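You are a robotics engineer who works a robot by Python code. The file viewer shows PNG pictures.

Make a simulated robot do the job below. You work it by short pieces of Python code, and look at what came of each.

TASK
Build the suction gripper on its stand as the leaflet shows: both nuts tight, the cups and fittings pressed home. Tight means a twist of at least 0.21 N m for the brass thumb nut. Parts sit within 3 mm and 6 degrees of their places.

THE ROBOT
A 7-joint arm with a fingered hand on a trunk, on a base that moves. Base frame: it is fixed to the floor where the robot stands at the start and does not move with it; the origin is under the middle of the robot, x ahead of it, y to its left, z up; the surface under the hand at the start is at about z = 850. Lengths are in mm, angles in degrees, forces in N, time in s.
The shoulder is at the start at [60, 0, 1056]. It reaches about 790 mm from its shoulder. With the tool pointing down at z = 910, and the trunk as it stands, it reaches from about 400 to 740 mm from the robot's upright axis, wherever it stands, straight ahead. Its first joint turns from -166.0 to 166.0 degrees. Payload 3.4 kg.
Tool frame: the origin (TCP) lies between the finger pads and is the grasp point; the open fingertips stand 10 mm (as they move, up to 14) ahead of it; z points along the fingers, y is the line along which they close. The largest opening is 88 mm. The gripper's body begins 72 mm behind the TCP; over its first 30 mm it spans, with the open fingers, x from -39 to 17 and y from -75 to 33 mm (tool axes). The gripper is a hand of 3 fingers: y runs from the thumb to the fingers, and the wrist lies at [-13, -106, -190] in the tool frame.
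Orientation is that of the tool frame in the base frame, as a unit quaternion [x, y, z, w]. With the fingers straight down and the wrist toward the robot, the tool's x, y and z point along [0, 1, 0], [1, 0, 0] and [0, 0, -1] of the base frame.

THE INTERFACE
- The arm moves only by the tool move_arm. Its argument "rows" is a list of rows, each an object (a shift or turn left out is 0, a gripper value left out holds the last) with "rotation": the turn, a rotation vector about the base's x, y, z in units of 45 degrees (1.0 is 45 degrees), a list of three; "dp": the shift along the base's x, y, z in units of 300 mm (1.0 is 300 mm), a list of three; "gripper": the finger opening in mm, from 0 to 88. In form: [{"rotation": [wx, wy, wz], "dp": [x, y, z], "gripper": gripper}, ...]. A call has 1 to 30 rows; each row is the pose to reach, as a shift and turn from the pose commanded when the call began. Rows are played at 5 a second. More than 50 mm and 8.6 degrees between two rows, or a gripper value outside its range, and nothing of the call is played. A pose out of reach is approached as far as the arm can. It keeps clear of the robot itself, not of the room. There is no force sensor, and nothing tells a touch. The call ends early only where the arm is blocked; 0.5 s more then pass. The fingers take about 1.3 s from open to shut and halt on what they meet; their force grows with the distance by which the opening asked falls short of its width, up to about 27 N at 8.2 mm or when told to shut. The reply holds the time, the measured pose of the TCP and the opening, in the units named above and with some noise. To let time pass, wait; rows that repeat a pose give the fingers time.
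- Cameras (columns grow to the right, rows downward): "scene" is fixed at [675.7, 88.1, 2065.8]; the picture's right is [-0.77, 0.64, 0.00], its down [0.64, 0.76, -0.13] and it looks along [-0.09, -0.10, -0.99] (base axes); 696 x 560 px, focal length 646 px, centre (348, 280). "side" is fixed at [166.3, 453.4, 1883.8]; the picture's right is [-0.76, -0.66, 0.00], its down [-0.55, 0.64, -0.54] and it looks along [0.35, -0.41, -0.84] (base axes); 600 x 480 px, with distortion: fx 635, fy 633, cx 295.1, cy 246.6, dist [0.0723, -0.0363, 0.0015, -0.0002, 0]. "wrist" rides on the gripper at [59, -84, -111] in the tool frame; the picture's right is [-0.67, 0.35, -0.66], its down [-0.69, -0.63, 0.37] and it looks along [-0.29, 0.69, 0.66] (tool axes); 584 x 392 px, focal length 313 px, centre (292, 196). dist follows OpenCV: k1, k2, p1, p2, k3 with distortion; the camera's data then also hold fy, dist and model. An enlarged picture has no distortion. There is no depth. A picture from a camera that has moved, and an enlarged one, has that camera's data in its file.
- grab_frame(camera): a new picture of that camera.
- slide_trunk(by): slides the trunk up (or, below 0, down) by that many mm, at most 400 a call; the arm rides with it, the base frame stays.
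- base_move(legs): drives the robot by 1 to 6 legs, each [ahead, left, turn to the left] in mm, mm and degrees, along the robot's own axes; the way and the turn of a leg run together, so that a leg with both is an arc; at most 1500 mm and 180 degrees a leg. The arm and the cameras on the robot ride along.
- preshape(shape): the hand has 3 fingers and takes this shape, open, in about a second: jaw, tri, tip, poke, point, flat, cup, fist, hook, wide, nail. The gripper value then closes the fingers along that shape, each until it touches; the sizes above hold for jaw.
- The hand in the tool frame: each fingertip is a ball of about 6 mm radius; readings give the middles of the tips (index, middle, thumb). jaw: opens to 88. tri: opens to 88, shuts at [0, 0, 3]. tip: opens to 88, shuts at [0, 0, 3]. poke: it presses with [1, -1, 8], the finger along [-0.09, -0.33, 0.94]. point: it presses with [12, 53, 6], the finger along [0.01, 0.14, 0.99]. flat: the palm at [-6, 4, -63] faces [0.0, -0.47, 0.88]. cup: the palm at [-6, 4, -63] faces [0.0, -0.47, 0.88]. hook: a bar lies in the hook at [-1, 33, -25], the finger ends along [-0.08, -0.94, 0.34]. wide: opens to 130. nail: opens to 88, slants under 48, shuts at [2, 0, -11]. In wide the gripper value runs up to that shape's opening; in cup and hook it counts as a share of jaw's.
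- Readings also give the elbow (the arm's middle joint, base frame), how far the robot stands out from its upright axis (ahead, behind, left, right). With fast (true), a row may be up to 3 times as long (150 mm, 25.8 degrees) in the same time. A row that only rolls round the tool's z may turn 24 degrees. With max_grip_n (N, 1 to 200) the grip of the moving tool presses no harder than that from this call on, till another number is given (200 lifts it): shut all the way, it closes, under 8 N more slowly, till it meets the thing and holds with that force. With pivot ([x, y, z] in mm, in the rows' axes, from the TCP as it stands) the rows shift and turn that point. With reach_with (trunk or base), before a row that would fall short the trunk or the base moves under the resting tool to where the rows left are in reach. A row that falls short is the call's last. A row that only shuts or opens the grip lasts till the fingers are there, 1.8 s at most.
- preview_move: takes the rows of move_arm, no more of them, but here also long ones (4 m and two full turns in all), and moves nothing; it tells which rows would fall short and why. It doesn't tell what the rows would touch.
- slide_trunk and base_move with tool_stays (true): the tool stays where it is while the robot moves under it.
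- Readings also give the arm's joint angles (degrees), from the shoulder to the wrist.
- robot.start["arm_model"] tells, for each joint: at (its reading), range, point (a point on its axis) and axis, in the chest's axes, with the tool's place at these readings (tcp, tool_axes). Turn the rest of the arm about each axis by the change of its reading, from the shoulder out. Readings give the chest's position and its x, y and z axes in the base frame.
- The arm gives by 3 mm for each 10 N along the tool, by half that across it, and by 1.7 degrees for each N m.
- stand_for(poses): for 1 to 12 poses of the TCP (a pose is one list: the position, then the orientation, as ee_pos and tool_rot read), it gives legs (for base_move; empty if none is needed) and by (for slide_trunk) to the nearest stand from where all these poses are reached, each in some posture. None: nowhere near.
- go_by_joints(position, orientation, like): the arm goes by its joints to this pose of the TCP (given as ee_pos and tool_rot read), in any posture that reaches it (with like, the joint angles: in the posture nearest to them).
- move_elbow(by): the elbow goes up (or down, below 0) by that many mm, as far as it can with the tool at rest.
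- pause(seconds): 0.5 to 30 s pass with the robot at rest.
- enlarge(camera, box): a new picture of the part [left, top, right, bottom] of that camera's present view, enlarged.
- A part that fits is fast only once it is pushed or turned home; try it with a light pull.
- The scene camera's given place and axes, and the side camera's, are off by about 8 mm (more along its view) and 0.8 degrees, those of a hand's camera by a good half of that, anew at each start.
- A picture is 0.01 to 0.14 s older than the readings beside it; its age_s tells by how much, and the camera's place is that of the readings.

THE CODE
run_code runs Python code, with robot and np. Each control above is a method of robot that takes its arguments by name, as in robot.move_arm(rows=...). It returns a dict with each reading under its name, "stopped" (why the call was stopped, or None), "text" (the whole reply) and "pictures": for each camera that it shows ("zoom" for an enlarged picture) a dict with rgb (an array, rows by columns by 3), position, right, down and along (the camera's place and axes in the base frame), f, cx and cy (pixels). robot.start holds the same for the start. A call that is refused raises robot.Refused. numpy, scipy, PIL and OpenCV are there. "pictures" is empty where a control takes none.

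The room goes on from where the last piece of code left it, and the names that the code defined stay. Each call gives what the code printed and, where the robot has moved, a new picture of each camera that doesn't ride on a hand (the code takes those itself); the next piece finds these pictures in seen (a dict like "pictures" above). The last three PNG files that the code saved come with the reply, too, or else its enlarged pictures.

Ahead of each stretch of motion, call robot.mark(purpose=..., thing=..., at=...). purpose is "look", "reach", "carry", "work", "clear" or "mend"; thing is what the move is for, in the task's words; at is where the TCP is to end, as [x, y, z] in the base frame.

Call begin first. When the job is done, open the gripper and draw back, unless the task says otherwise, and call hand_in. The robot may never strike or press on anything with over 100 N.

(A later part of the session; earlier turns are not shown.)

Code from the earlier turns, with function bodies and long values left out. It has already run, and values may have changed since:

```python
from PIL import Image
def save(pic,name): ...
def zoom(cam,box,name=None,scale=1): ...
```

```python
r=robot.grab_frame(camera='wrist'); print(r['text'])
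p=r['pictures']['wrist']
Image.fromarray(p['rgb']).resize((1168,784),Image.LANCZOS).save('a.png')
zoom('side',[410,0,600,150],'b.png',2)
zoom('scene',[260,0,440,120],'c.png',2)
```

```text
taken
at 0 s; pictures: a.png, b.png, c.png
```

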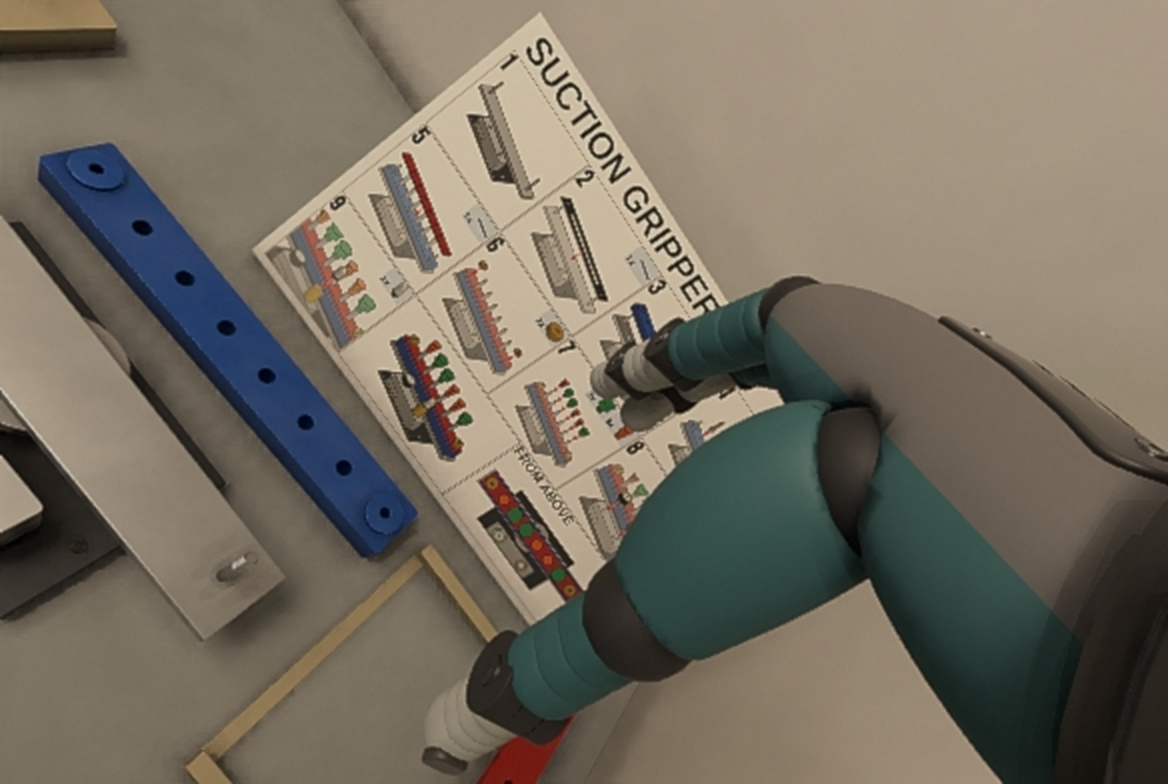

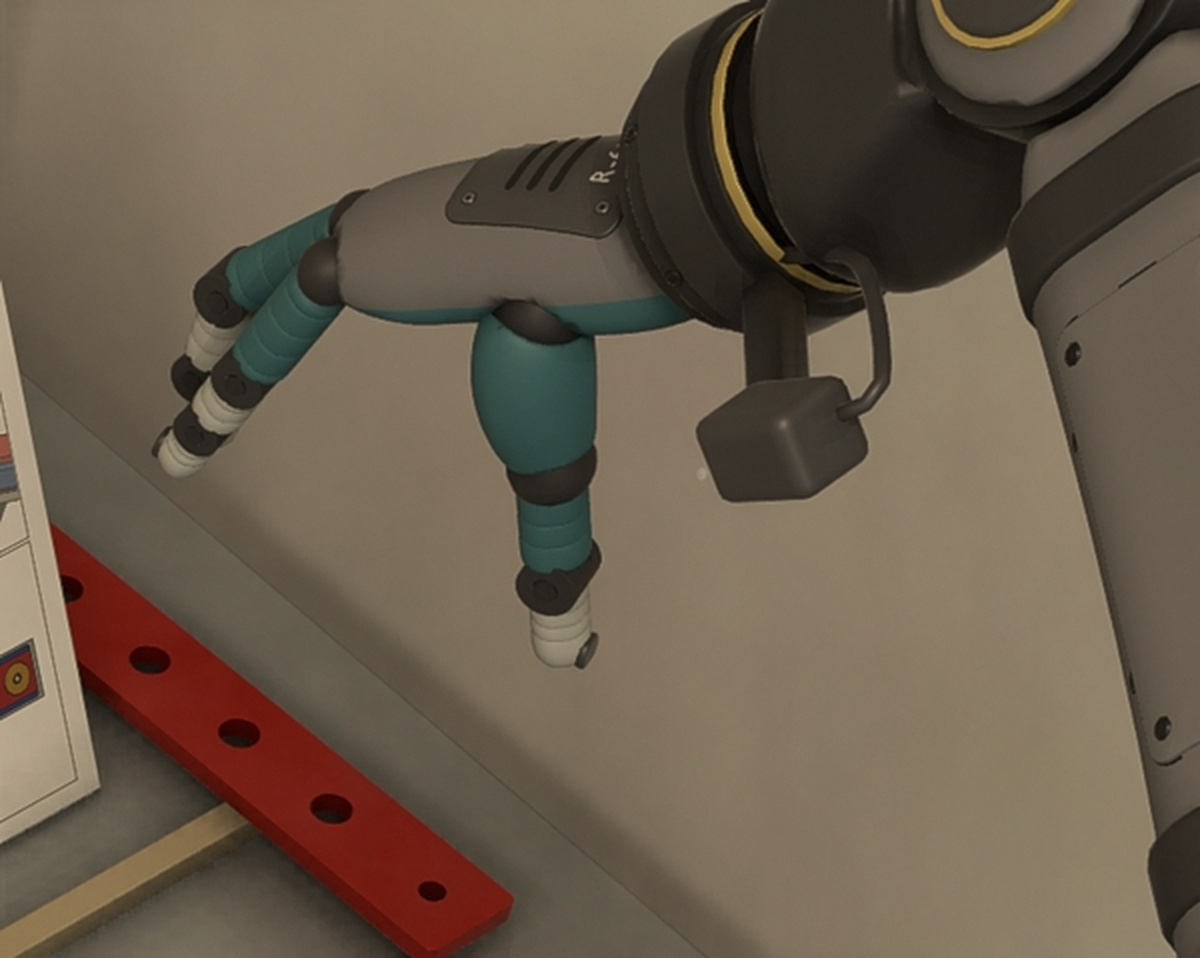

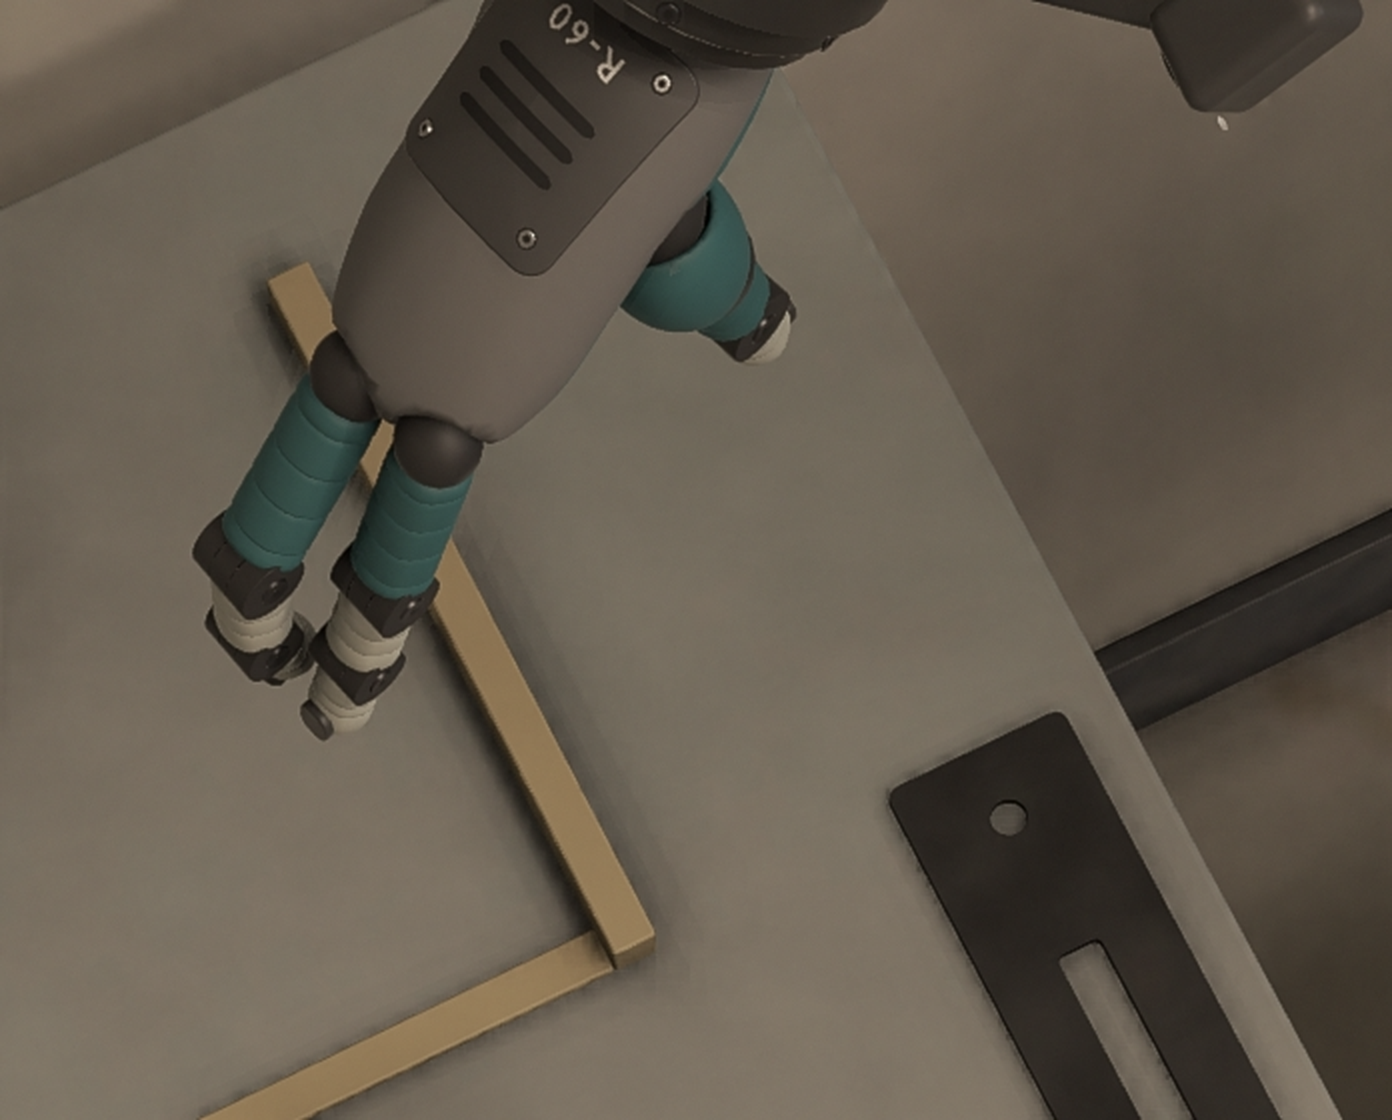

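```python
import cv2, pickle, time
from scipy.spatial.transform import Rotation as Ro
from scipy.optimize import least_squares
from scipy import ndimage as ndi
np.set_printoptions(precision=2,suppress=True,linewidth=160)
SZ={'scene':(696,560),'side':(600,480),'wrist':(584,392)}
BASE={k:robot.start['pictures'][k] for k in SZ}
def hires(cam,box=None,S=6):
    """stitched, undistorted picture at S times the base focal length. box in base px"""
    W,H=SZ[cam]
    if box is None: box=[0,0,W,H]
    b=BASE[cam]; f=b['f']*S
    l,t,r_,bt=[int(round(x)) for x in box]
    l=max(l,0);t=max(t,0);r_=min(r_,W);bt=min(bt,H)
    tw,th=int(W/S),int(H/S)
    ow,oh=(r_-l)*S,(bt-t)*S
    cx=(b['cx']-l)*S; cy=(b['cy']-t)*S
    acc=np.zeros((oh,ow,3),np.float32); ws=np.zeros((oh,ow),np.float32)
    nx=max(1,int(np.ceil((r_-l-tw)/(tw*0.85)))+1); ny=max(1,int(np.ceil((bt-t-th)/(th*0.85)))+1)
    xs=np.linspace(l,r_-tw,nx) if nx>1 else [min(max((l+r_-tw)/2,0),W-tw)]
    ys=np.linspace(t,bt-th,ny) if ny>1 else [min(max((t+bt-th)/2,0),H-th)]
    poses=[]
    for y in ys:
        for x in xs:
            p=robot.enlarge(camera=cam,box=[int(x),int(y),int(x)+tw,int(y)+th])['pictures']['zoom']
            s=f/p['f']
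            M=np.array([[s,0,cx-s*p['cx']+0.5*s-0.5],[0,s,cy-s*p['cy']+0.5*s-0.5]])
            h,w=p['rgb'].shape[:2]
            wt=np.outer(np.minimum(np.arange(h)+1,np.arange(h)[::-1]+1),np.minimum(np.arange(w)+1,np.arange(w)[::-1]+1)).astype(np.float32)
            im=cv2.warpAffine(p['rgb'].astype(np.float32),M,(ow,oh),flags=cv2.INTER_LINEAR,borderMode=cv2.BORDER_REPLICATE)
            wt=cv2.warpAffine(wt,M,(ow,oh))
            acc+=im*wt[...,None]; ws+=wt
            poses.append(np.r_[p['position'],p['right'],p['down'],p['along']])
    out=(acc/np.maximum(ws,1e-6)[...,None])
    P=np.array(poses); m=P.mean(0)
    return dict(rgb=np.clip(out,0,255).astype(np.uint8),position=m[:3],right=m[3:6],down=m[6:9],along=m[9:12],f=f,cx=cx,cy=cy,cam=cam,sd=P.std(0))
t0=time.time()
for i in range(3):
    p=robot.enlarge(camera='wrist',box=[100,100,197,165])['pictures']['zoom']
    print({a:b for a,b in p.items() if a!='rgb'},p['rgb'].shape)
print(time.time()-t0)
H0={}
H0['scene']=hires('scene',[60,0,600,540])
print(time.time()-t0)
H0['side']=hires('side',[40,0,600,480])
H0['wrist']=hires('wrist',[0,0,340,392])
print(time.time()-t0, H0['wrist']['sd'])
for k in H0: Image.fromarray(H0[k]['rgb']).save('H0_%s.jpg'%k,quality=95)
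Image.new('RGB',(4,4)).save('a.png')
```

```text
{'position': array([ 351.3, -186.8, 1338.3]), 'right': array([ 0.35, -0.67,  0.66]), 'down': array([-0.63, -0.69, -0.37]), 'along': array([ 0.69, -0.29, -0.66]), 'f': 1883.3, 'cx': 1156.0, 'cy': 578.3, 'age_s': 0.037} (392, 584, 3)
{'position': array([ 351.3, -186.8, 1338.3]), 'right': array([ 0.35, -0.67,  0.66]), 'down': array([-0.63, -0.69, -0.37]), 'along': array([ 0.69, -0.29, -0.66]), 'f': 1883.3, 'cx': 1156.0, 'cy': 578.3, 'age_s': 0.037} (392, 584, 3)
{'position': array([ 351.3, -186.8, 1338.3]), 'right': array([ 0.35, -0.67,  0.66]), 'down': array([-0.63, -0.69, -0.37]), 'along': array([ 0.69, -0.29, -0.66]), 'f': 1883.3, 'cx': 1156.0, 'cy': 578.3, 'age_s': 0.037} (392, 584, 3)
2.449014186859131
90.01769375801086
216.1395606994629 [0. 0. 0. 0. 0. 0. 0. 0. 0. 0. 0. 0.]
at 0 s; pictures: none, as the robot has not moved
```

```python
import os
print(os.getcwd(), os.cpu_count())
def Rcam(p):
    R=np.array([p['right'],p['down'],p['along']],float).T
    u,s,vt=np.linalg.svd(R); return u@vt
def ray(p,uv):
    d=Rcam(p)@np.array([(uv[0]-p['cx'])/p['f'],(uv[1]-p['cy'])/p['f'],1.0]); return np.array(p['position'],float),d/np.linalg.norm(d)
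def proj(p,X):
    c=(np.asarray(X,float)-p['position'])@Rcam(p)
    return np.stack([p['cx']+p['f']*c[...,0]/c[...,2],p['cy']+p['f']*c[...,1]/c[...,2]],-1)
def onz(p,uv,z):
    o,d=ray(p,uv); return o+d*(z-o[2])/d[2]
def tri(rs):
    A=np.zeros((3,3));b=np.zeros(3)
    for o,d in rs:
        M=np.eye(3)-np.outer(d,d);A+=M;b+=M@o
    X=np.linalg.solve(A,b)
    return X,[float(np.linalg.norm(np.cross(X-o,d))) for o,d in rs]
def und(cam,uv):
    b=BASE[cam]
    if 'dist' in b:
        K=np.array([[b['f'],0,b['cx']],[0,b['fy'],b['cy']],[0,0,1]])
        return cv2.undistortPoints(np.array([[uv]],float),K,np.array(b['dist']))[0,0]
    return np.array([(uv[0]-b['cx'])/b['f'],(uv[1]-b['cy'])/b['f']])
def hp(cam,uv):
    n=und(cam,uv); h=H0[cam]; return np.array([h['cx']+h['f']*n[0],h['cy']+h['f']*n[1]])
rough={'gL':((467,251),(354,356)),'gR':((391,106),(487,266)),'bL':((350,329),(253,253)),'bR':((266,181),(380,170)),
'studL':((413,319),(267,280)),'studR':((331,154),(412,194)),'ind':((413,248),(342,290)),'ej':((391,204),(381,265)),
'red0':((240,69),(480,141)),'red1':((218,80),(465,127)),'red3':((176,101),(438,105)),
'nut1':((514,348),(254,406)),'nut2':((532,371),(230,428)),'yel':((450,425),(165,343)),'gauge':((468,461),(127,368)),'s1':((371,419),(165,264)),'s6':((406,494),(91,305))}
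for k,(a,b) in rough.items():
    X,e=tri([ray(H0['scene'],hp('scene',a)),ray(H0['side'],hp('side',b))]); print(k,X,np.round(e,1))
```

```text
/workdir/runs/start0 2
gL [367.15  66.93 874.68] [1.6 1.6]
gR [ 291.8  -239.8   869.22] [4.4 4.4]
bL [628.53  37.59 894.4 ] [0.3 0.3]
bR [ 571.22 -275.    891.7 ] [1. 1.]
studL [538.63  95.62 974.63] [0.9 0.9]
studR [ 461.44 -213.57  968.98] [3.4 3.4]
ind [449.26   0.89 917.69] [1.6 1.6]
ej [427.85 -85.26 917.63] [3.2 3.2]
red0 [ 467.17 -487.16  874.14] [1.4 1.4]
red1 [ 513.03 -497.99  874.96] [0.2 0.2]
red3 [ 599.58 -525.25  861.75] [2.3 2.3]
nut1 [427.4  250.66 912.5 ] [0.6 0.6]
nut2 [430.86 300.25 916.55] [0.8 0.8]
yel [602.94 273.71 931.38] [2.3 2.3]
gauge [619.08 340.32 925.59] [1.9 1.9]
s1 [700.41 177.71 952.75] [1.4 1.4]
s6 [735.1  308.91 949.96] [1.5 1.5]
at 0 s; pictures: none, as the robot has not moved
```

```python
from PIL import ImageDraw
def rect(p,X,half,res=0.15,halfy=None):
    """top-down view on plane z=X[2]; picture right = -y, picture up = +x"""
    hy=half if halfy is None else halfy
    n=int(half/res); m=int(hy/res)
    a=np.arange(-n,n+1)*res; b=np.arange(-m,m+1)*res
    G=np.stack([X[0]-a[:,None]+0*b[None,:],X[1]-b[None,:]+0*a[:,None],np.full((len(a),len(b)),float(X[2]))],-1)
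    uv=proj(p,G).astype(np.float32)-0.5
    return cv2.remap(p['rgb'],uv[...,0],uv[...,1],cv2.INTER_CUBIC)
def sample(p,P,img=None):
    uv=proj(p,P).astype(np.float32)-0.5
    sh=uv.shape[:-1]; uv=uv.reshape(sh[0],-1,2)
    if img is None:
        if 'fl' not in p: p['fl']=None
        l,t=np.maximum(np.floor(uv.reshape(-1,2).min(0))-4,0).astype(int); r,b=(np.ceil(uv.reshape(-1,2).max(0))+5).astype(int)
        img=p['rgb'][t:b,l:r].astype(np.float32); uv=uv-np.array([l,t],np.float32)
        if img.size==0: return np.zeros(sh+(3,))
    return cv2.remap(img,uv[...,0],uv[...,1],cv2.INTER_CUBIC,borderMode=cv2.BORDER_REPLICATE).reshape(sh+(3,))
def fitcirc(p,X,r,search=4,dr=0.25,arc=None,fixr=False,band=None,sign=0):
    X=np.array(X,float)
    th=np.linspace(0,2*np.pi,72,endpoint=False) if arc is None else np.radians(np.linspace(arc[0],arc[1],48))
    U=np.stack([np.cos(th),np.sin(th),0*th],-1)
    if search>0:
        res=0.15
        half=search+r*(1+dr)+2
        im=cv2.GaussianBlur(rect(p,X,half,res).astype(np.float32),(0,0),1.5); im=np.sqrt(np.maximum(im,0)+4)
        gx=-cv2.Sobel(im,cv2.CV_32F,0,1); gy=-cv2.Sobel(im,cv2.CV_32F,1,0)
        n=(im.shape[0]-1)//2; s=int(search/res); best=(-1,)
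        for rr in ([r] if fixr else np.arange(r*(1-dr),r*(1+dr)+1e-6,0.2)):
            sc=0
            for u in U[::2]:
                i=n-int(round(rr*u[0]/res)); j=n-int(round(rr*u[1]/res))
                g=gx[i-s:i+s+1,j-s:j+s+1]*u[0]+gy[i-s:i+s+1,j-s:j+s+1]*u[1]
                v=np.linalg.norm(g,axis=-1) if sign==0 else np.maximum(sign*g.sum(-1),0)
                sc=sc+np.sqrt(v)
            k=np.unravel_index(np.argmax(sc),sc.shape)
            if sc[k]>best[0]: best=(sc[k],rr,k)
        r=best[1]; X=X+np.array([-(best[2][0]-s)*res,-(best[2][1]-s)*res,0])
    for it,bd in enumerate([band or 0.8,0.6,0.5]):
        rs=np.arange(-bd-0.3,bd+0.301,0.05)+r
        S=sample(p,X+U[:,None,:]*rs[None,:,None])
        g=ndi.gaussian_filter1d(S,2.5,axis=1,order=1)
        g=np.linalg.norm(g,axis=-1) if sign==0 else np.maximum(sign*g.sum(-1),0)
        g=g[:,6:-6]; k=g.argmax(1); w=g.max(1); w=np.minimum(w/(np.median(w)+1e-9),1)
        Q=X[:2]+U[:,:2]*rs[6:-6][k][:,None]
        f=lambda q:(np.linalg.norm(Q-q[:2],axis=1)-(r if fixr else q[2]))*w
        s_=least_squares(f,[X[0],X[1],r],loss='cauchy',f_scale=0.1)
        X[:2]=s_.x[:2]
        if not fixr: r=s_.x[2]
    return X,r,float(np.median(np.abs(s_.fun)))
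def tile(p,X,r,half=None,label='',size=200):
    half=half or max(r*1.8,8); res=2*half/size
    im=Image.fromarray(rect(p,X,half,res)).resize((size,size)); d=ImageDraw.Draw(im); c=size/2
    for t in np.radians(np.arange(0,360,15)):
        x,y=c+r/res*np.cos(t),c+r/res*np.sin(t); d.ellipse([x-1,y-1,x+0.5,y+0.5],fill=(255,0,255))
    d.line([c-3,c,c+3,c],fill=(0,255,255)); d.line([c,c-3,c,c+3],fill=(0,255,255)); d.text((2,2),label,fill=(255,255,0))
    return im
def montage(ims,name,cols=6):
    w,h=ims[0].size; rows=(len(ims)+cols-1)//cols
    M=Image.new('RGB',(w*min(cols,len(ims)),h*rows))
    for i,im in enumerate(ims): M.paste(im,((i%cols)*w,(i//cols)*h))
    M.save(name)
def gridview(p,X,half,halfy,res,name=None,step=50):
    im=Image.fromarray(rect(p,X,half,res,halfy)); d=ImageDraw.Draw(im); W,H=im.size
    for x in np.arange(np.ceil((X[0]-half)/step)*step,X[0]+half,step):
        v=H/2-(x-X[0])/res; d.text((2,v-5),'%g'%x,fill=(255,255,0))
        for y in np.arange(np.ceil((X[1]-halfy)/step)*step,X[1]+halfy,step):
            u=W/2-(y-X[1])/res; d.line([u-3,v,u+3,v],fill=(255,255,0)); d.line([u,v-3,u,v+3],fill=(255,255,0))
    for y in np.arange(np.ceil((X[1]-halfy)/step)*step,X[1]+halfy,step):
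        u=W/2-(y-X[1])/res; d.text((u-8,2),'%g'%y,fill=(255,255,0))
    if name: im.save(name)
    return im
gridview(H0['scene'],[560,-80,890],300,500,0.7,'a.png')
gridview(H0['side'],[560,-80,890],300,500,0.7,'b.png')
gridview(H0['wrist'],[560,-80,890],300,500,0.7,'c.png')
```

```text
at 0 s; pictures: a.png, b.png, c.png
```

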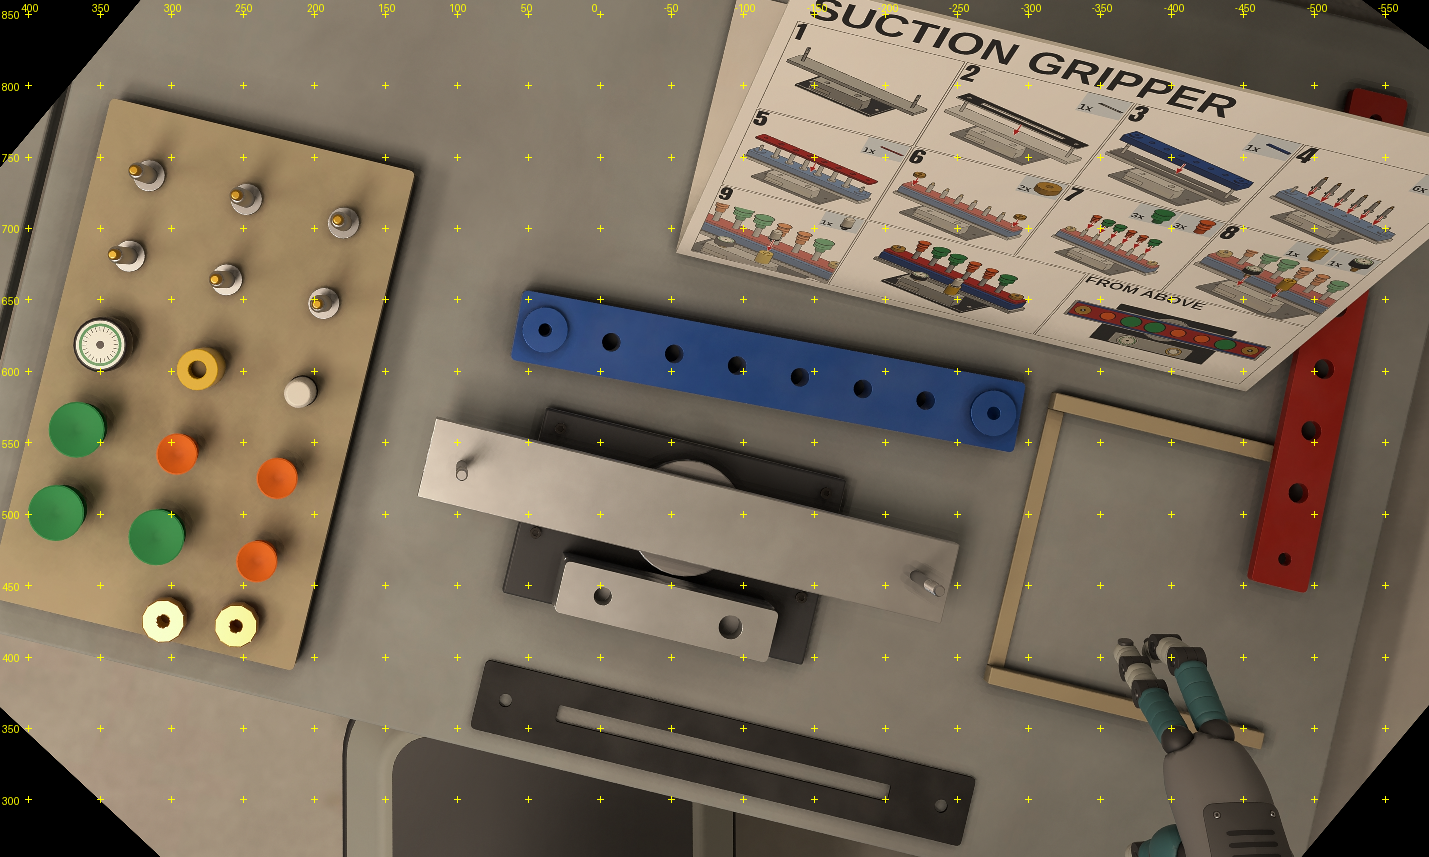

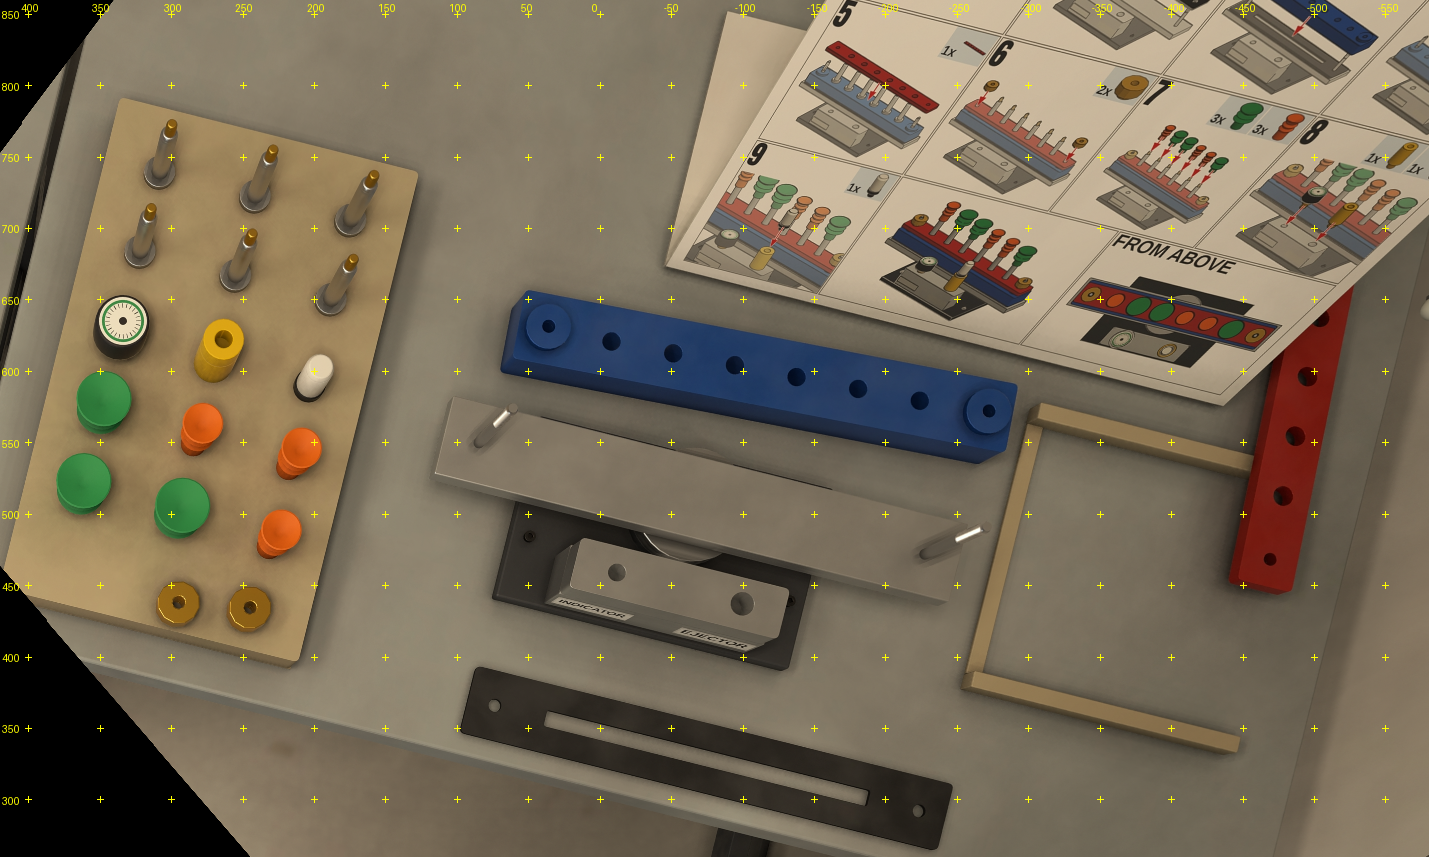

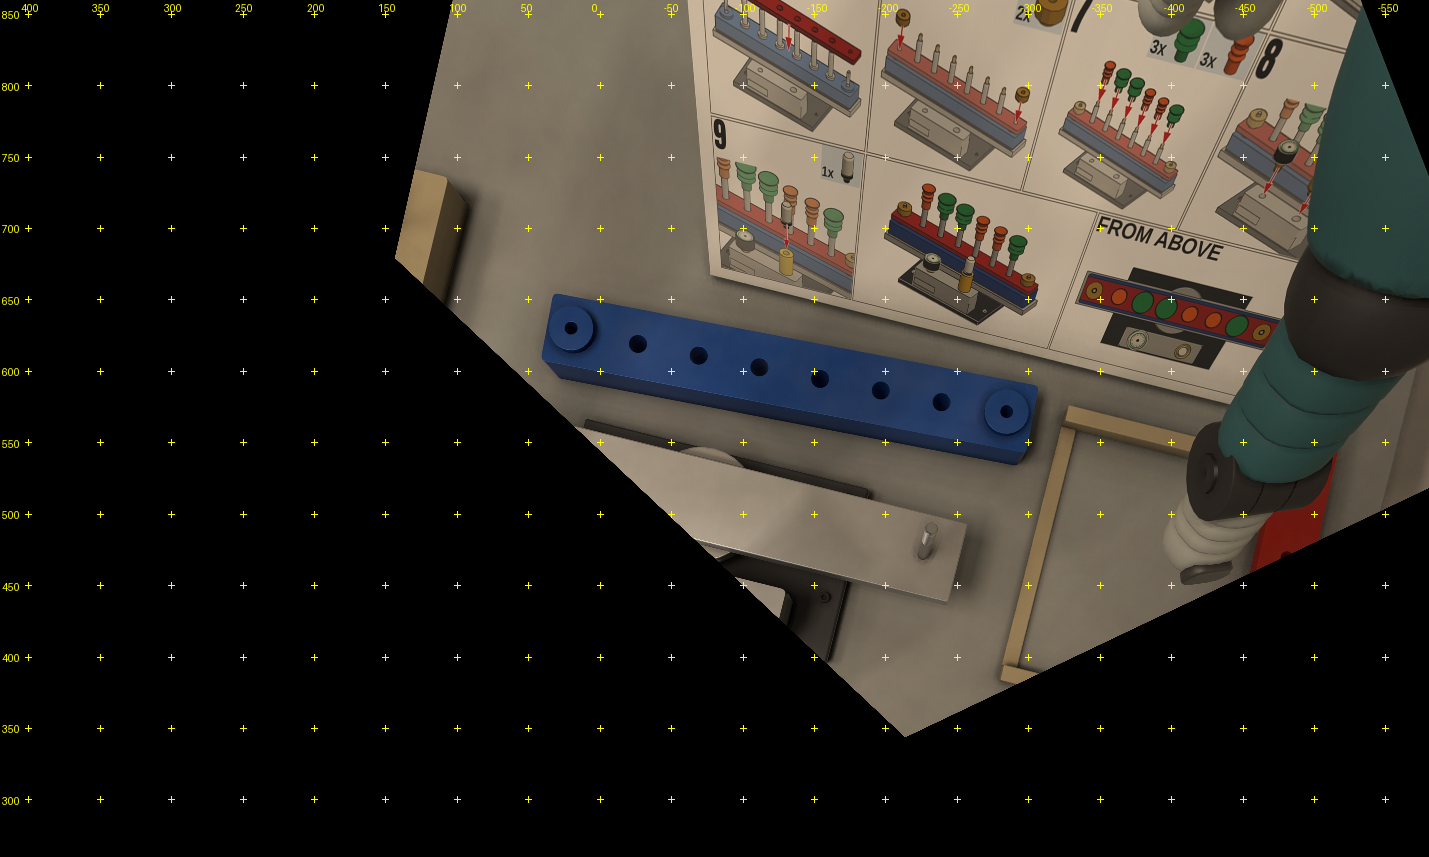

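```python
def g2(u,v): return np.array([560-(v-428)*0.7,-80-(u-714)*0.7,890.])
F={ # name:(r, scene, side, wrist)
'gL':(4.3,(506,700),(494,705),None),'gR':(4.3,(941,805),(918,811),None),
'b0':(4.5,(545,330),(549,326),(571,328)),'b1':(6.5,(611,342),(611,341),(638,344)),'b2':(6.5,(674,354),(673,353),(698,355)),
'b3':(6.5,(737,365),(735,365),(759,367)),'b4':(6.5,(800,377),(796,377),(820,379)),'b5':(6.5,(863,389),(858,389),(881,390)),
'b6':(6.5,(925,400),(919,401),(941,402)),'b7':(4.5,(993,413),(989,411),(1006,411)),
'ind':(6.5,(603,596),(617,572),None),'ej':(8.3,(730,627),(742,603),None),
'r0':(4.5,(1284,559),(1270,559),None),'r1':(6.8,(1298,493),(1283,496),None),'r2':(6.8,(1311,430),(1295,436),None),'r3':(6.8,(1324,369),(1307,377),None),
'n1':(4.5,(236,626),(250,607),None),'n2':(4.5,(163,621),(179,602),None),
'O1':(14,(257,561),(281,530),None),'O2':(14,(277,478),(301,448),None),'O3':(14,(177,453),(203,423),None),
'G1':(19.3,(156,537),(182,505),None),'G2':(19.3,(56,513),(84,480),None),'G3':(19.3,(77,429),(104,398),None),
'yel':(6.3,(197,369),(223,339),None),'gau':(2.9,(100,344),(123,321),None),
's1':(3.2,(339,220),(373,175),None),'s2':(3.2,(237,196),(273,150),None),'s3':(3.2,(135,171),(172,125),None),
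's4':(3.2,(318,303),(353,259),None),'s5':(3.2,(216,279),(252,234),None),'s6':(3.2,(114,254),(151,209),None),
'tL':(4,(462,475),(513,409),None),'tR':(4,(939,591),(985,529),(931,528)),
}
FIT={};ims=[]
for k,(r,*g) in F.items():
    for cam,uv in zip(['scene','side','wrist'],g):
        if uv is None: continue
        X,rr,e=fitcirc(H0[cam],g2(*uv),r,search=1.5,dr=0.1)
        FIT[k,cam]=(X,rr,e); ims.append(tile(H0[cam],X,rr,label='%s %s %.2f %.2f'%(k,cam,rr,e),size=170))
montage(ims[:40],'a.png',8);montage(ims[40:],'b.png',8)
```

```text
at 0 s; pictures: a.png, b.png
```

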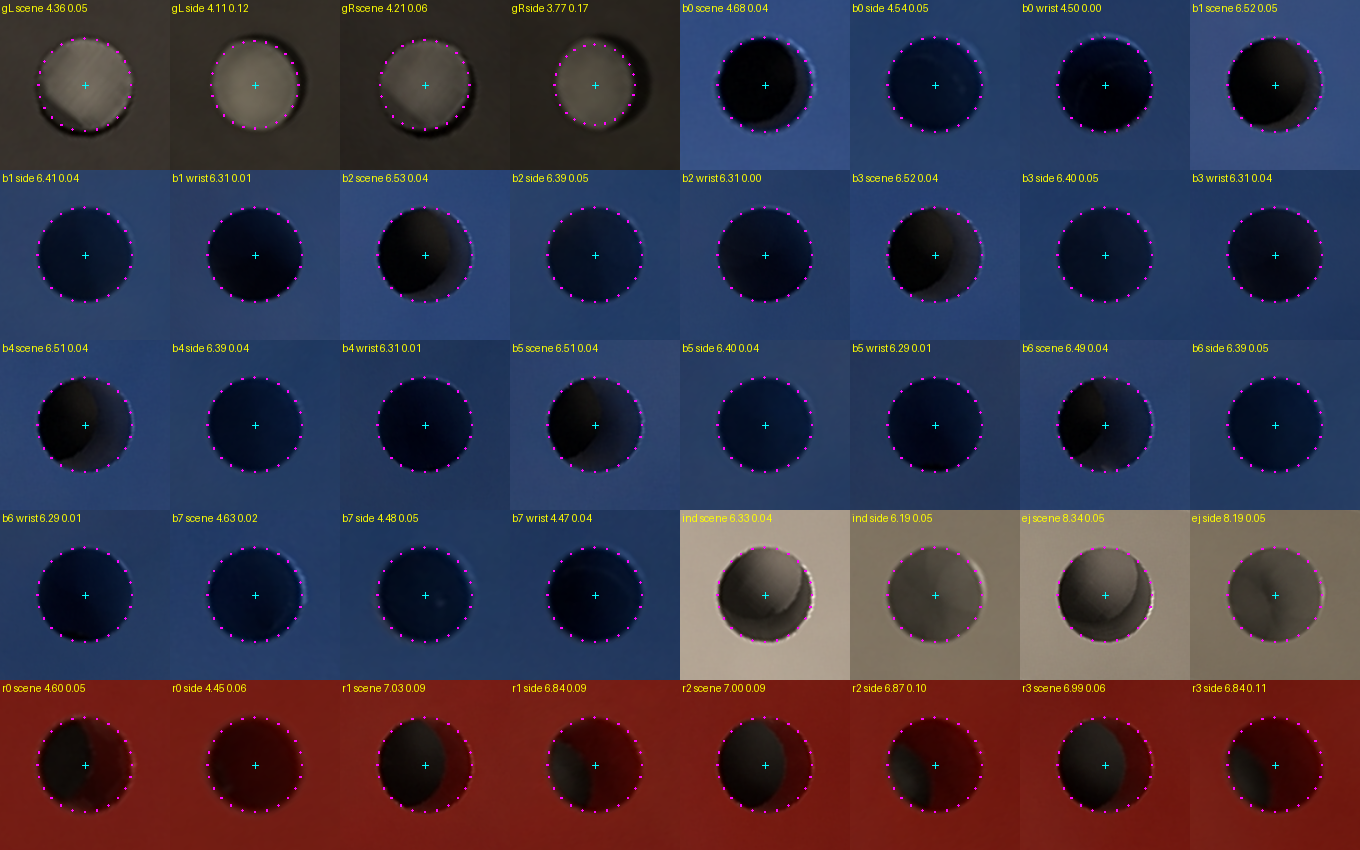

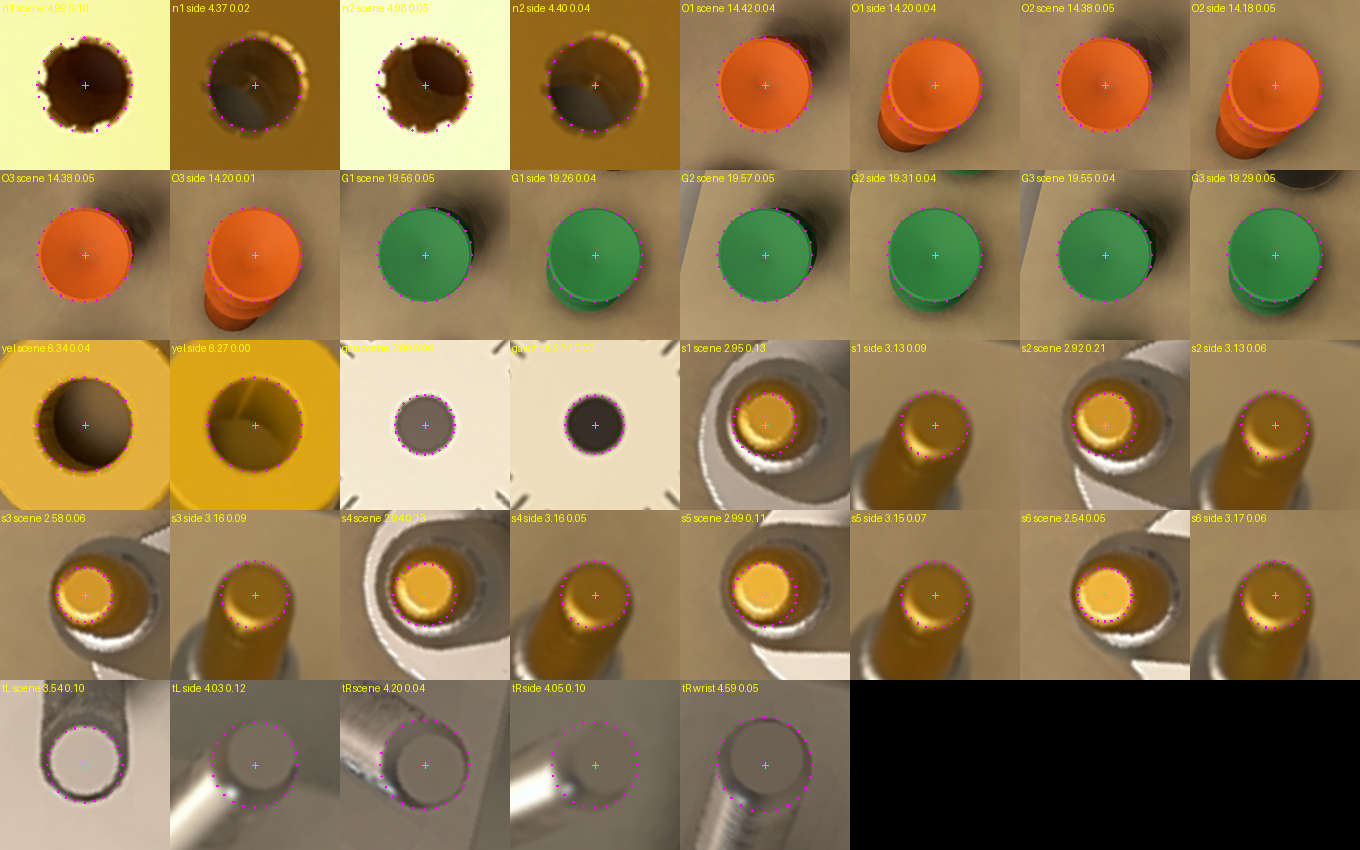

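```python
r=robot.grab_frame(camera='wrist'); print({k:v for k,v in r.items() if k!='pictures'})
print({a:(np.round(b,5).tolist() if a!='rgb' else None) for a,b in r['pictures']['wrist'].items()})
print(robot.start['text'])
print([m for m in dir(robot) if not m.startswith('_')])
r=robot.preview_move(rows=[{'dp':[-0.3,0.5,-1.0]}]); print({k:v for k,v in r.items() if k!='pictures'})
```

```text
{'stopped': None, 'text': 'taken', 'taken': ''}
{'position': [351.3, -186.8, 1338.3], 'right': [0.3485, -0.6697, 0.6557], 'down': [-0.6294, -0.6856, -0.3657], 'along': [0.6945, -0.2852, -0.6605], 'f': 312.8, 'cx': 292.0, 'cy': 196.0, 'age_s': 0.037, 'rgb': None}
t: 0.0
ee_pos: [433.5, -248.0, 1227.2]
tool_rot: [0.707, 0.707, 0.0, 0.0]
width: 87.6
shape: jaw
fingertips: [[5.4, 49.2, 2.4], [-8.9, 49.7, 2.9], [0.6, -50.6, 1.2]]
joint angles: [39.8, 11.0, -5.2, 64.1, 26.6, 78.0, -44.0]
elbow: [122.7, -55.4, 1304.6]
trunk travel left (down, up): [-529.0, 61.0]
robot x, y, heading: [-2.0, 1.9, -0.1]
stands out: [499.0, 245.0, 240.0, 310.0]
chest position: [-0.6, -0.1, 1055.5]
chest axes: [[1.0, 0.0, 0.0004], [0.0, 1.0, -0.0001], [-0.0004, 0.0001, 1.0]]
['Refused', 'start']
{'stopped': None, 'text': 'would fall short: row 1 (row 1: joint 4 at its end (1 is at the shoulder); short by 22.0 mm and 0.0 degrees; the last pose is in reach with the trunk moved by -50.0 mm; with reach_with the robot looks for a place from which the rows are in reach)\nfingertips at the last pose, as now bent (base frame): [[395.0, -92.0, 926.0], [396.0, -106.0, 925.0], [296.0, -97.0, 927.0]]', 'would fall short': 'row 1 (row 1: joint 4 at its end (1 is at the shoulder); short by 22.0 mm and 0.0 degrees; the last pose is in reach with the trunk moved by -50.0 mm; with reach_with the robot looks for a place from which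 the rows are in reach)', 'fingertips at the last pose, as now bent (base frame)': [[395.0, -92.0, 926.0], [396.0, -106.0, 925.0], [296.0, -97.0, 927.0]]}
at 0 s; pictures: scene, side
```

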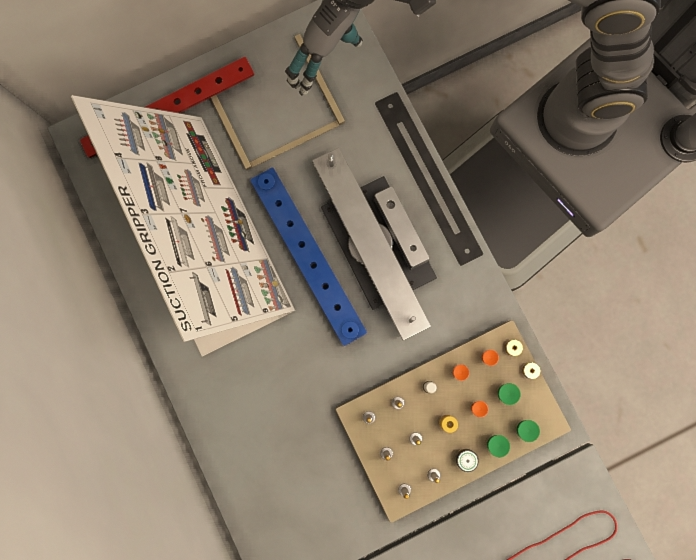

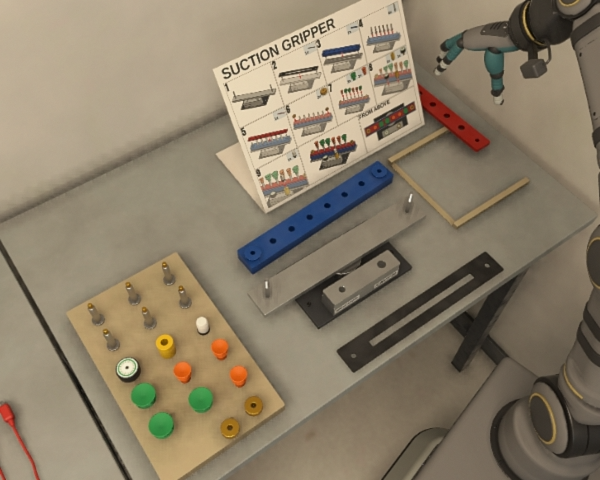

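```python
from scipy.sparse import lil_matrix
# nominal wrist mount from the start
Rt0=np.array([[0,1,0],[1,0,0],[0,0,-1.]])
Rch=np.array(robot.start['chest axes']).T
Rt_start=Rch@np.array(robot.start['arm_model']['tool_axes']).T
Rm=Rt_start.T@Rcam(BASE['wrist']); u,s,vt=np.linalg.svd(Rm); Rm=u@vt
tm=np.array([59,-84,-111.])
print(np.round(Rm.T,4))
def tool_of(p):
    """tool pose from the nominal wrist camera pose"""
    R=Rcam(p.get('nom',p))@Rm.T; return np.array(p.get('nom',p)['position'])-R@tm,R
OBS=[]  # dict(name,cam,pos,R,n,sig,frame,tool)
def nrm(p,X):
    uv=proj(p,X); return np.array([(uv[0]-p['cx'])/p['f'],(uv[1]-p['cy'])/p['f']])
def addobs(name,p,X=None,uv=None,sig=0.1,frame=None):
    n=nrm(p,X) if uv is None else np.array([(uv[0]-p['cx'])/p['f'],(uv[1]-p['cy'])/p['f']])
    q=p.get('nom',p)
    OBS.append(dict(name=name,cam=p['cam'],pos=np.array(q['position'],float),R=Rcam(q),n=n,sig=sig,frame=frame))
for (k,cam),(X,rr,e) in FIT.items():
    sig=0.1
    if k[0] in 'gn' and k!='gau' or k[0] in 'st': sig=0.6
    addobs(k,H0[cam],X,sig=sig,frame=0 if cam=='wrist' else None)
LEVEL=[['b%d'%i for i in range(1,7)],['b0','b7'],['O1','O2','O3'],['G1','G2','G3'],['ind','ej'],['gL','gR'],['n1','n2'],['tL','tR'],['s%d'%i for i in range(1,7)]]
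DEL={'scene':np.zeros(6),'side':np.zeros(6),'wrist':np.zeros(6)}
PTS={}; HAND={}; FRAMES={0:tool_of(H0['wrist'])}; HPRIOR={}; ZPRIOR={}; FD={}
def solve(verbose=True,fs=(0.15,0.02)):
    names=sorted({o['name'] for o in OBS}); frames=sorted({o['frame'] for o in OBS if o['frame'] is not None})
    cams=['scene','side','wrist']
    ni={n:18+6*len(frames)+3*i for i,n in enumerate(names)}; fi={f:18+6*i for i,f in enumerate(frames)}
    x0=np.zeros(18+6*len(frames)+3*len(names))
    for i,c in enumerate(cams): x0[6*i:6*i+6]=DEL[c]
    for n in names:
        if n not in PTS:
            os_=[o for o in OBS if o['name']==n]; rs=[]
            for o in os_:
                d=DEL[o['cam']]; R=o['R']@Ro.from_rotvec(np.radians(d[3:])).as_matrix(); c=o['pos']+o['R']@d[:3]; v=R@np.r_[o['n'],1]; v/=np.linalg.norm(v)
                if n.startswith('h_'):
                    t,Rt=FRAMES[o['frame']]; c=Rt.T@(c-t); v=Rt.T@v
                rs.append((c,v))
            PTS[n]=np.array(HPRIOR[n][0],float) if n in HPRIOR else tri(rs)[0]
        x0[ni[n]:ni[n]+3]=PTS[n]
    N=len(OBS); oc=np.array([cams.index(o['cam']) for o in OBS]); oR=np.array([o['R'] for o in OBS]); op=np.array([o['pos'] for o in OBS])
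    on=np.array([o['n'] for o in OBS]); osg=np.array([o['sig'] for o in OBS]); opi=np.array([ni[o['name']] for o in OBS])
    hasf=np.array([o['frame'] is not None for o in OBS]); ofi=np.array([fi.get(o['frame'],0) for o in OBS]); ish=np.array([o['name'].startswith('h_') for o in OBS])
    ft=np.array([FRAMES[o['frame']][0] if o['frame'] is not None else np.zeros(3) for o in OBS]); fR=np.array([FRAMES[o['frame']][1] if o['frame'] is not None else np.eye(3) for o in OBS])
    I3=np.arange(3); isw=oc==2
    def res(x,full=False):
        D=x[:18].reshape(3,6); dR=Ro.from_rotvec(np.radians(D[:,3:])).as_matrix()
        R=oR@dR[oc]; c=op+np.einsum('nij,nj->ni',oR,D[oc,:3])
        X=x[opi[:,None]+I3]
        X=np.where(ish[:,None],ft+np.einsum('nij,nj->ni',fR,X),X)
        ftn=x[ofi[:,None]+I3]*hasf[:,None]; fr=np.radians(x[ofi[:,None]+3+I3])*hasf[:,None]
        sg=(ish.astype(float)-isw.astype(float))[:,None]
        X=X+sg*(ftn+np.cross(fr,X-ft))
        Cc=np.einsum('nji,nj->ni',R,X-c)
        e=(Cc[:,:2]/Cc[:,2:]-on)*Cc[:,2:]
        if full: return e
        e=e/osg[:,None]; m=np.linalg.norm(e,axis=1,keepdims=True); e=e*np.sqrt(np.log1p((m/2.5)**2+1e-12)/((m/2.5)**2+1e-12))
        out=[e.ravel(),(D/np.array([[8,8,12,.6,.6,.6]]*2+[[3,3,4,.4,.4,.4]])).ravel(),(x[18:18+6*len(frames)].reshape(-1,6)/np.array([fs[0]]*3+[fs[1]]*3)).ravel()]
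        for g in LEVEL:
            z=np.array([x[ni[n]+2] for n in g if n in ni])
            if len(z)>1: out.append((z-z.mean())/0.1)
        for n,(v,s) in HPRIOR.items():
            if n in ni: out.append((x[ni[n]:ni[n]+3]-v)/s)
        return np.concatenate(out)
    s=least_squares(res,x0,method='lm' if len(res(x0))>=len(x0) else 'trf',x_scale='jac')
    x=s.x; sd=np.sqrt(np.diag(np.linalg.pinv(s.jac.T@s.jac)))
    for i,c in enumerate(cams): DEL[c]=x[6*i:6*i+6].copy()
    for n in names: PTS[n]=x[ni[n]:ni[n]+3].copy()
    for f in frames: FD[f]=x[fi[f]:fi[f]+6].copy()
    e=res(x,True); global SD; SD={n:sd[ni[n]:ni[n]+3] for n in names}
    if verbose:
        print('cost',round(s.cost,1),'N',N,'median err',np.median(np.linalg.norm(e,axis=1)).round(3))
        for i,c in enumerate(cams): print(c,DEL[c],sd[6*i:6*i+6])
        for o,ee in zip(OBS,e):
            if np.linalg.norm(ee)>3.5*o['sig']: print('  out',o['name'],o['cam'],o['frame'],ee)
def cal(p):
    q=p.get('nom',p); d=DEL[p['cam']]; R0=Rcam(q); R=R0@Ro.from_rotvec(np.radians(d[3:])).as_matrix()
    o=dict(p); o['nom']={k:q[k] for k in ['position','right','down','along']}
    o.update(position=np.array(q['position'])+R0@d[:3],right=R[:,0],down=R[:,1],along=R[:,2]); return o
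solve()
for n in PTS: print(n,PTS[n],SD[n])
```

```text
[[-0.67  0.35 -0.66]
 [-0.69 -0.63  0.37]
 [-0.28  0.69  0.66]]
cost 4.3 N 77 median err 0.022
scene [ 3.9  -3.02  9.06 -0.16 -0.91  0.29] [4.25 4.08 7.44 0.11 0.17 0.27]
side [-5.16  1.99 -6.19  0.12  0.31 -0.2 ] [4.47 4.23 7.69 0.14 0.17 0.24]
wrist [ 0.91  0.11  0.61 -0.09 -0.14 -0.18] [2.74 2.86 3.64 0.26 0.24 0.2 ]
G1 [499.76 295.58 904.58] [4.22 4.9  6.27]
G2 [516.64 364.06 904.59] [4.4  5.46 6.27]
G3 [573.42 350.08 904.57] [4.59 5.4  6.27]
O1 [482.87 227.07 904.7 ] [4.05 4.37 6.26]
O2 [539.63 213.06 904.68] [4.22 4.32 6.26]
O3 [556.52 281.58 904.68] [4.39 4.84 6.26]
b0 [639.68  27.51 871.48] [4.59 3.44 6.57]
b1 [630.79 -19.57 867.23] [4.53 3.29 6.59]
b2 [622.38 -64.14 867.25] [4.49 3.2  6.59]
b3 [ 613.95 -108.72  867.24] [4.45 3.18 6.59]
b4 [ 605.54 -153.29  867.23] [4.42 3.23 6.59]
b5 [ 597.14 -197.86  867.23] [4.41 3.34 6.59]
b6 [ 588.73 -242.47  867.23] [4.4 3.5 6.6]
b7 [ 579.85 -289.49  871.47] [4.41 3.74 6.57]
ej [434.69 -98.51 895.43] [3.74 3.02 6.34]
gL [373.09  55.77 844.58] [3.81 3.37 6.89]
gR [ 295.71 -257.54  844.58] [3.93 3.59 6.89]
gau [631.16 335.86 895.94] [4.84 5.34 6.34]
ind [456.43 -10.36 895.43] [3.78 3.12 6.34]
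n1 [434.71 244.22 883.89] [4.04 4.5  6.54]
n2 [438.36 294.76 883.89] [4.13 4.88 6.54]
r0 [ 475.25 -497.49  866.45] [4.38 5.11 6.61]
r1 [ 521.75 -508.87  864.22] [4.55 5.22 6.64]
r2 [ 565.79 -519.52  862.26] [4.75 5.33 6.67]
r3 [ 609.82 -530.29  860.1 ] [4.98 5.46 6.71]
s1 [715.16 170.11 928.72] [5.12 4.29 6.09]
s2 [731.98 238.41 928.72] [5.3  4.77 6.09]
s3 [749.13 306.81 928.71] [5.5  5.29 6.09]
s4 [658.46 184.   928.72] [4.76 4.28 6.09]
s5 [675.33 252.24 928.71] [4.94 4.77 6.09]
s6 [692.52 320.76 928.71] [5.14 5.31 6.09]
tL [546.51  86.68 953.9 ] [4.09 3.57 5.85]
tR [ 469.52 -226.53  953.89] [3.79 3.3  5.85]
yel [614.26 267.36 905.77] [4.63 4.79 6.25]
at 0 s; pictures: none, as the robot has not moved
```

```python
def around(cam,X,half=None,S=6):
    """one enlarged picture centred on the 3D point X (calibrated)"""
    if cam=='wrist': b=robot.grab_frame(camera='wrist')['pictures']['wrist']
    else: b=BASE[cam]
    b=dict(b); b['cam']=cam; c=cal(b); Cc=(np.asarray(X,float)-c['position'])@Rcam(c); n=Cc[:2]/Cc[2]
    if 'dist' in b:
        K=np.array([[b['f'],0,b['cx']],[0,b['fy'],b['cy']],[0,0,1]])
        uv=cv2.projectPoints(np.array([[n[0],n[1],1.]]),np.zeros(3),np.zeros(3),K,np.array(b['dist']))[0][0,0]
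    else: uv=np.array([b['cx'],b['cy']])+b['f']*n
    W,H=SZ[cam]; tw,th=int(W/S),int(H/S)
    l=int(min(max(uv[0]-tw/2,0),W-tw)); t=int(min(max(uv[1]-th/2,0),H-th))
    p=dict(robot.enlarge(camera=cam,box=[l,t,l+tw,t+th])['pictures']['zoom']); p['cam']=cam
    return cal(p)
def look(p,X,half,size=400,marks=(),label='',up=(0,0,1)):
    """virtual camera at p's position, looking straight at X; half = half width in mm at X"""
    X=np.array(X,float); a=X-p['position']; D=np.linalg.norm(a); a/=D
    rgt=np.cross(a,up); rgt/=np.linalg.norm(rgt); dn=np.cross(a,rgt)
    g=(np.arange(size)+0.5-size/2)*2*half/size
    G=X+g[None,:,None]*rgt+g[:,None,None]*dn
    uv=proj(p,G).astype(np.float32)-0.5
    v=dict(rgb=cv2.remap(p['rgb'],uv[...,0],uv[...,1],cv2.INTER_CUBIC),position=p['position'],right=rgt,down=dn,along=a,f=D*size/2/half,cx=size/2,cy=size/2,src=p)
    v['im']=draw(v,marks,label); return v
def draw(v,marks=(),label='',gain=1.0):
    im=Image.fromarray(np.clip(v['rgb'].astype(np.float32)*gain,0,255).astype(np.uint8)); d=ImageDraw.Draw(im)
    for m in marks:
        kind,P=m[0],np.array(m[1],float); col=m[3] if len(m)>3 else (255,0,255)
        if kind=='ball':
            uv=proj(v,P); rr=m[2]*v['f']/((P-v['position'])@v['along'])
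            for t in np.radians(np.arange(0,360,15)): x,y=uv[0]+rr*np.cos(t)-.5,uv[1]+rr*np.sin(t)-.5; d.ellipse([x-.8,y-.8,x+.8,y+.8],fill=col)
            d.point([uv[0],uv[1]],fill=col)
        elif kind=='circ':
            t=np.radians(np.arange(0,360,12)); Q=P+m[2]*np.stack([np.cos(t),np.sin(t),0*t],-1)
            for x,y in proj(v,Q)-.5: d.ellipse([x-.8,y-.8,x+.8,y+.8],fill=col)
        elif kind=='pts':
            for x,y in proj(v,P)-.5: d.ellipse([x-.8,y-.8,x+.8,y+.8],fill=col)
        elif kind=='x':
            x,y=proj(v,P)-.5; d.line([x-4,y,x+4,y],fill=col); d.line([x,y-4,x,y+4],fill=col)
            if len(m)>2 and m[2]: d.text((x+5,y+2),str(m[2]),fill=col)
    d.text((2,2),label,fill=(255,255,0)); return im
t_,R_=FRAMES[0]; tips=np.array(robot.start['fingertips'])
print(t_,R_)
ims=[]
for i in (0,2):
    for cam in ('scene','side','wrist'):
        X=t_+R_@tips[i]
        v=look(cal(H0[cam]),X,22,400,[('ball',t_+R_@q,6) for q in tips],cam,up=(0,0,1) if cam!='scene' else (1,0,0)); ims.append(v['im'])
montage(ims,'a.png',3)
```

```text
[ 435.24 -245.85 1227.28] [[-0.  1. -0.]
 [ 1.  0. -0.]
 [-0. -0. -1.]]
at 0 s; pictures: a.png
```

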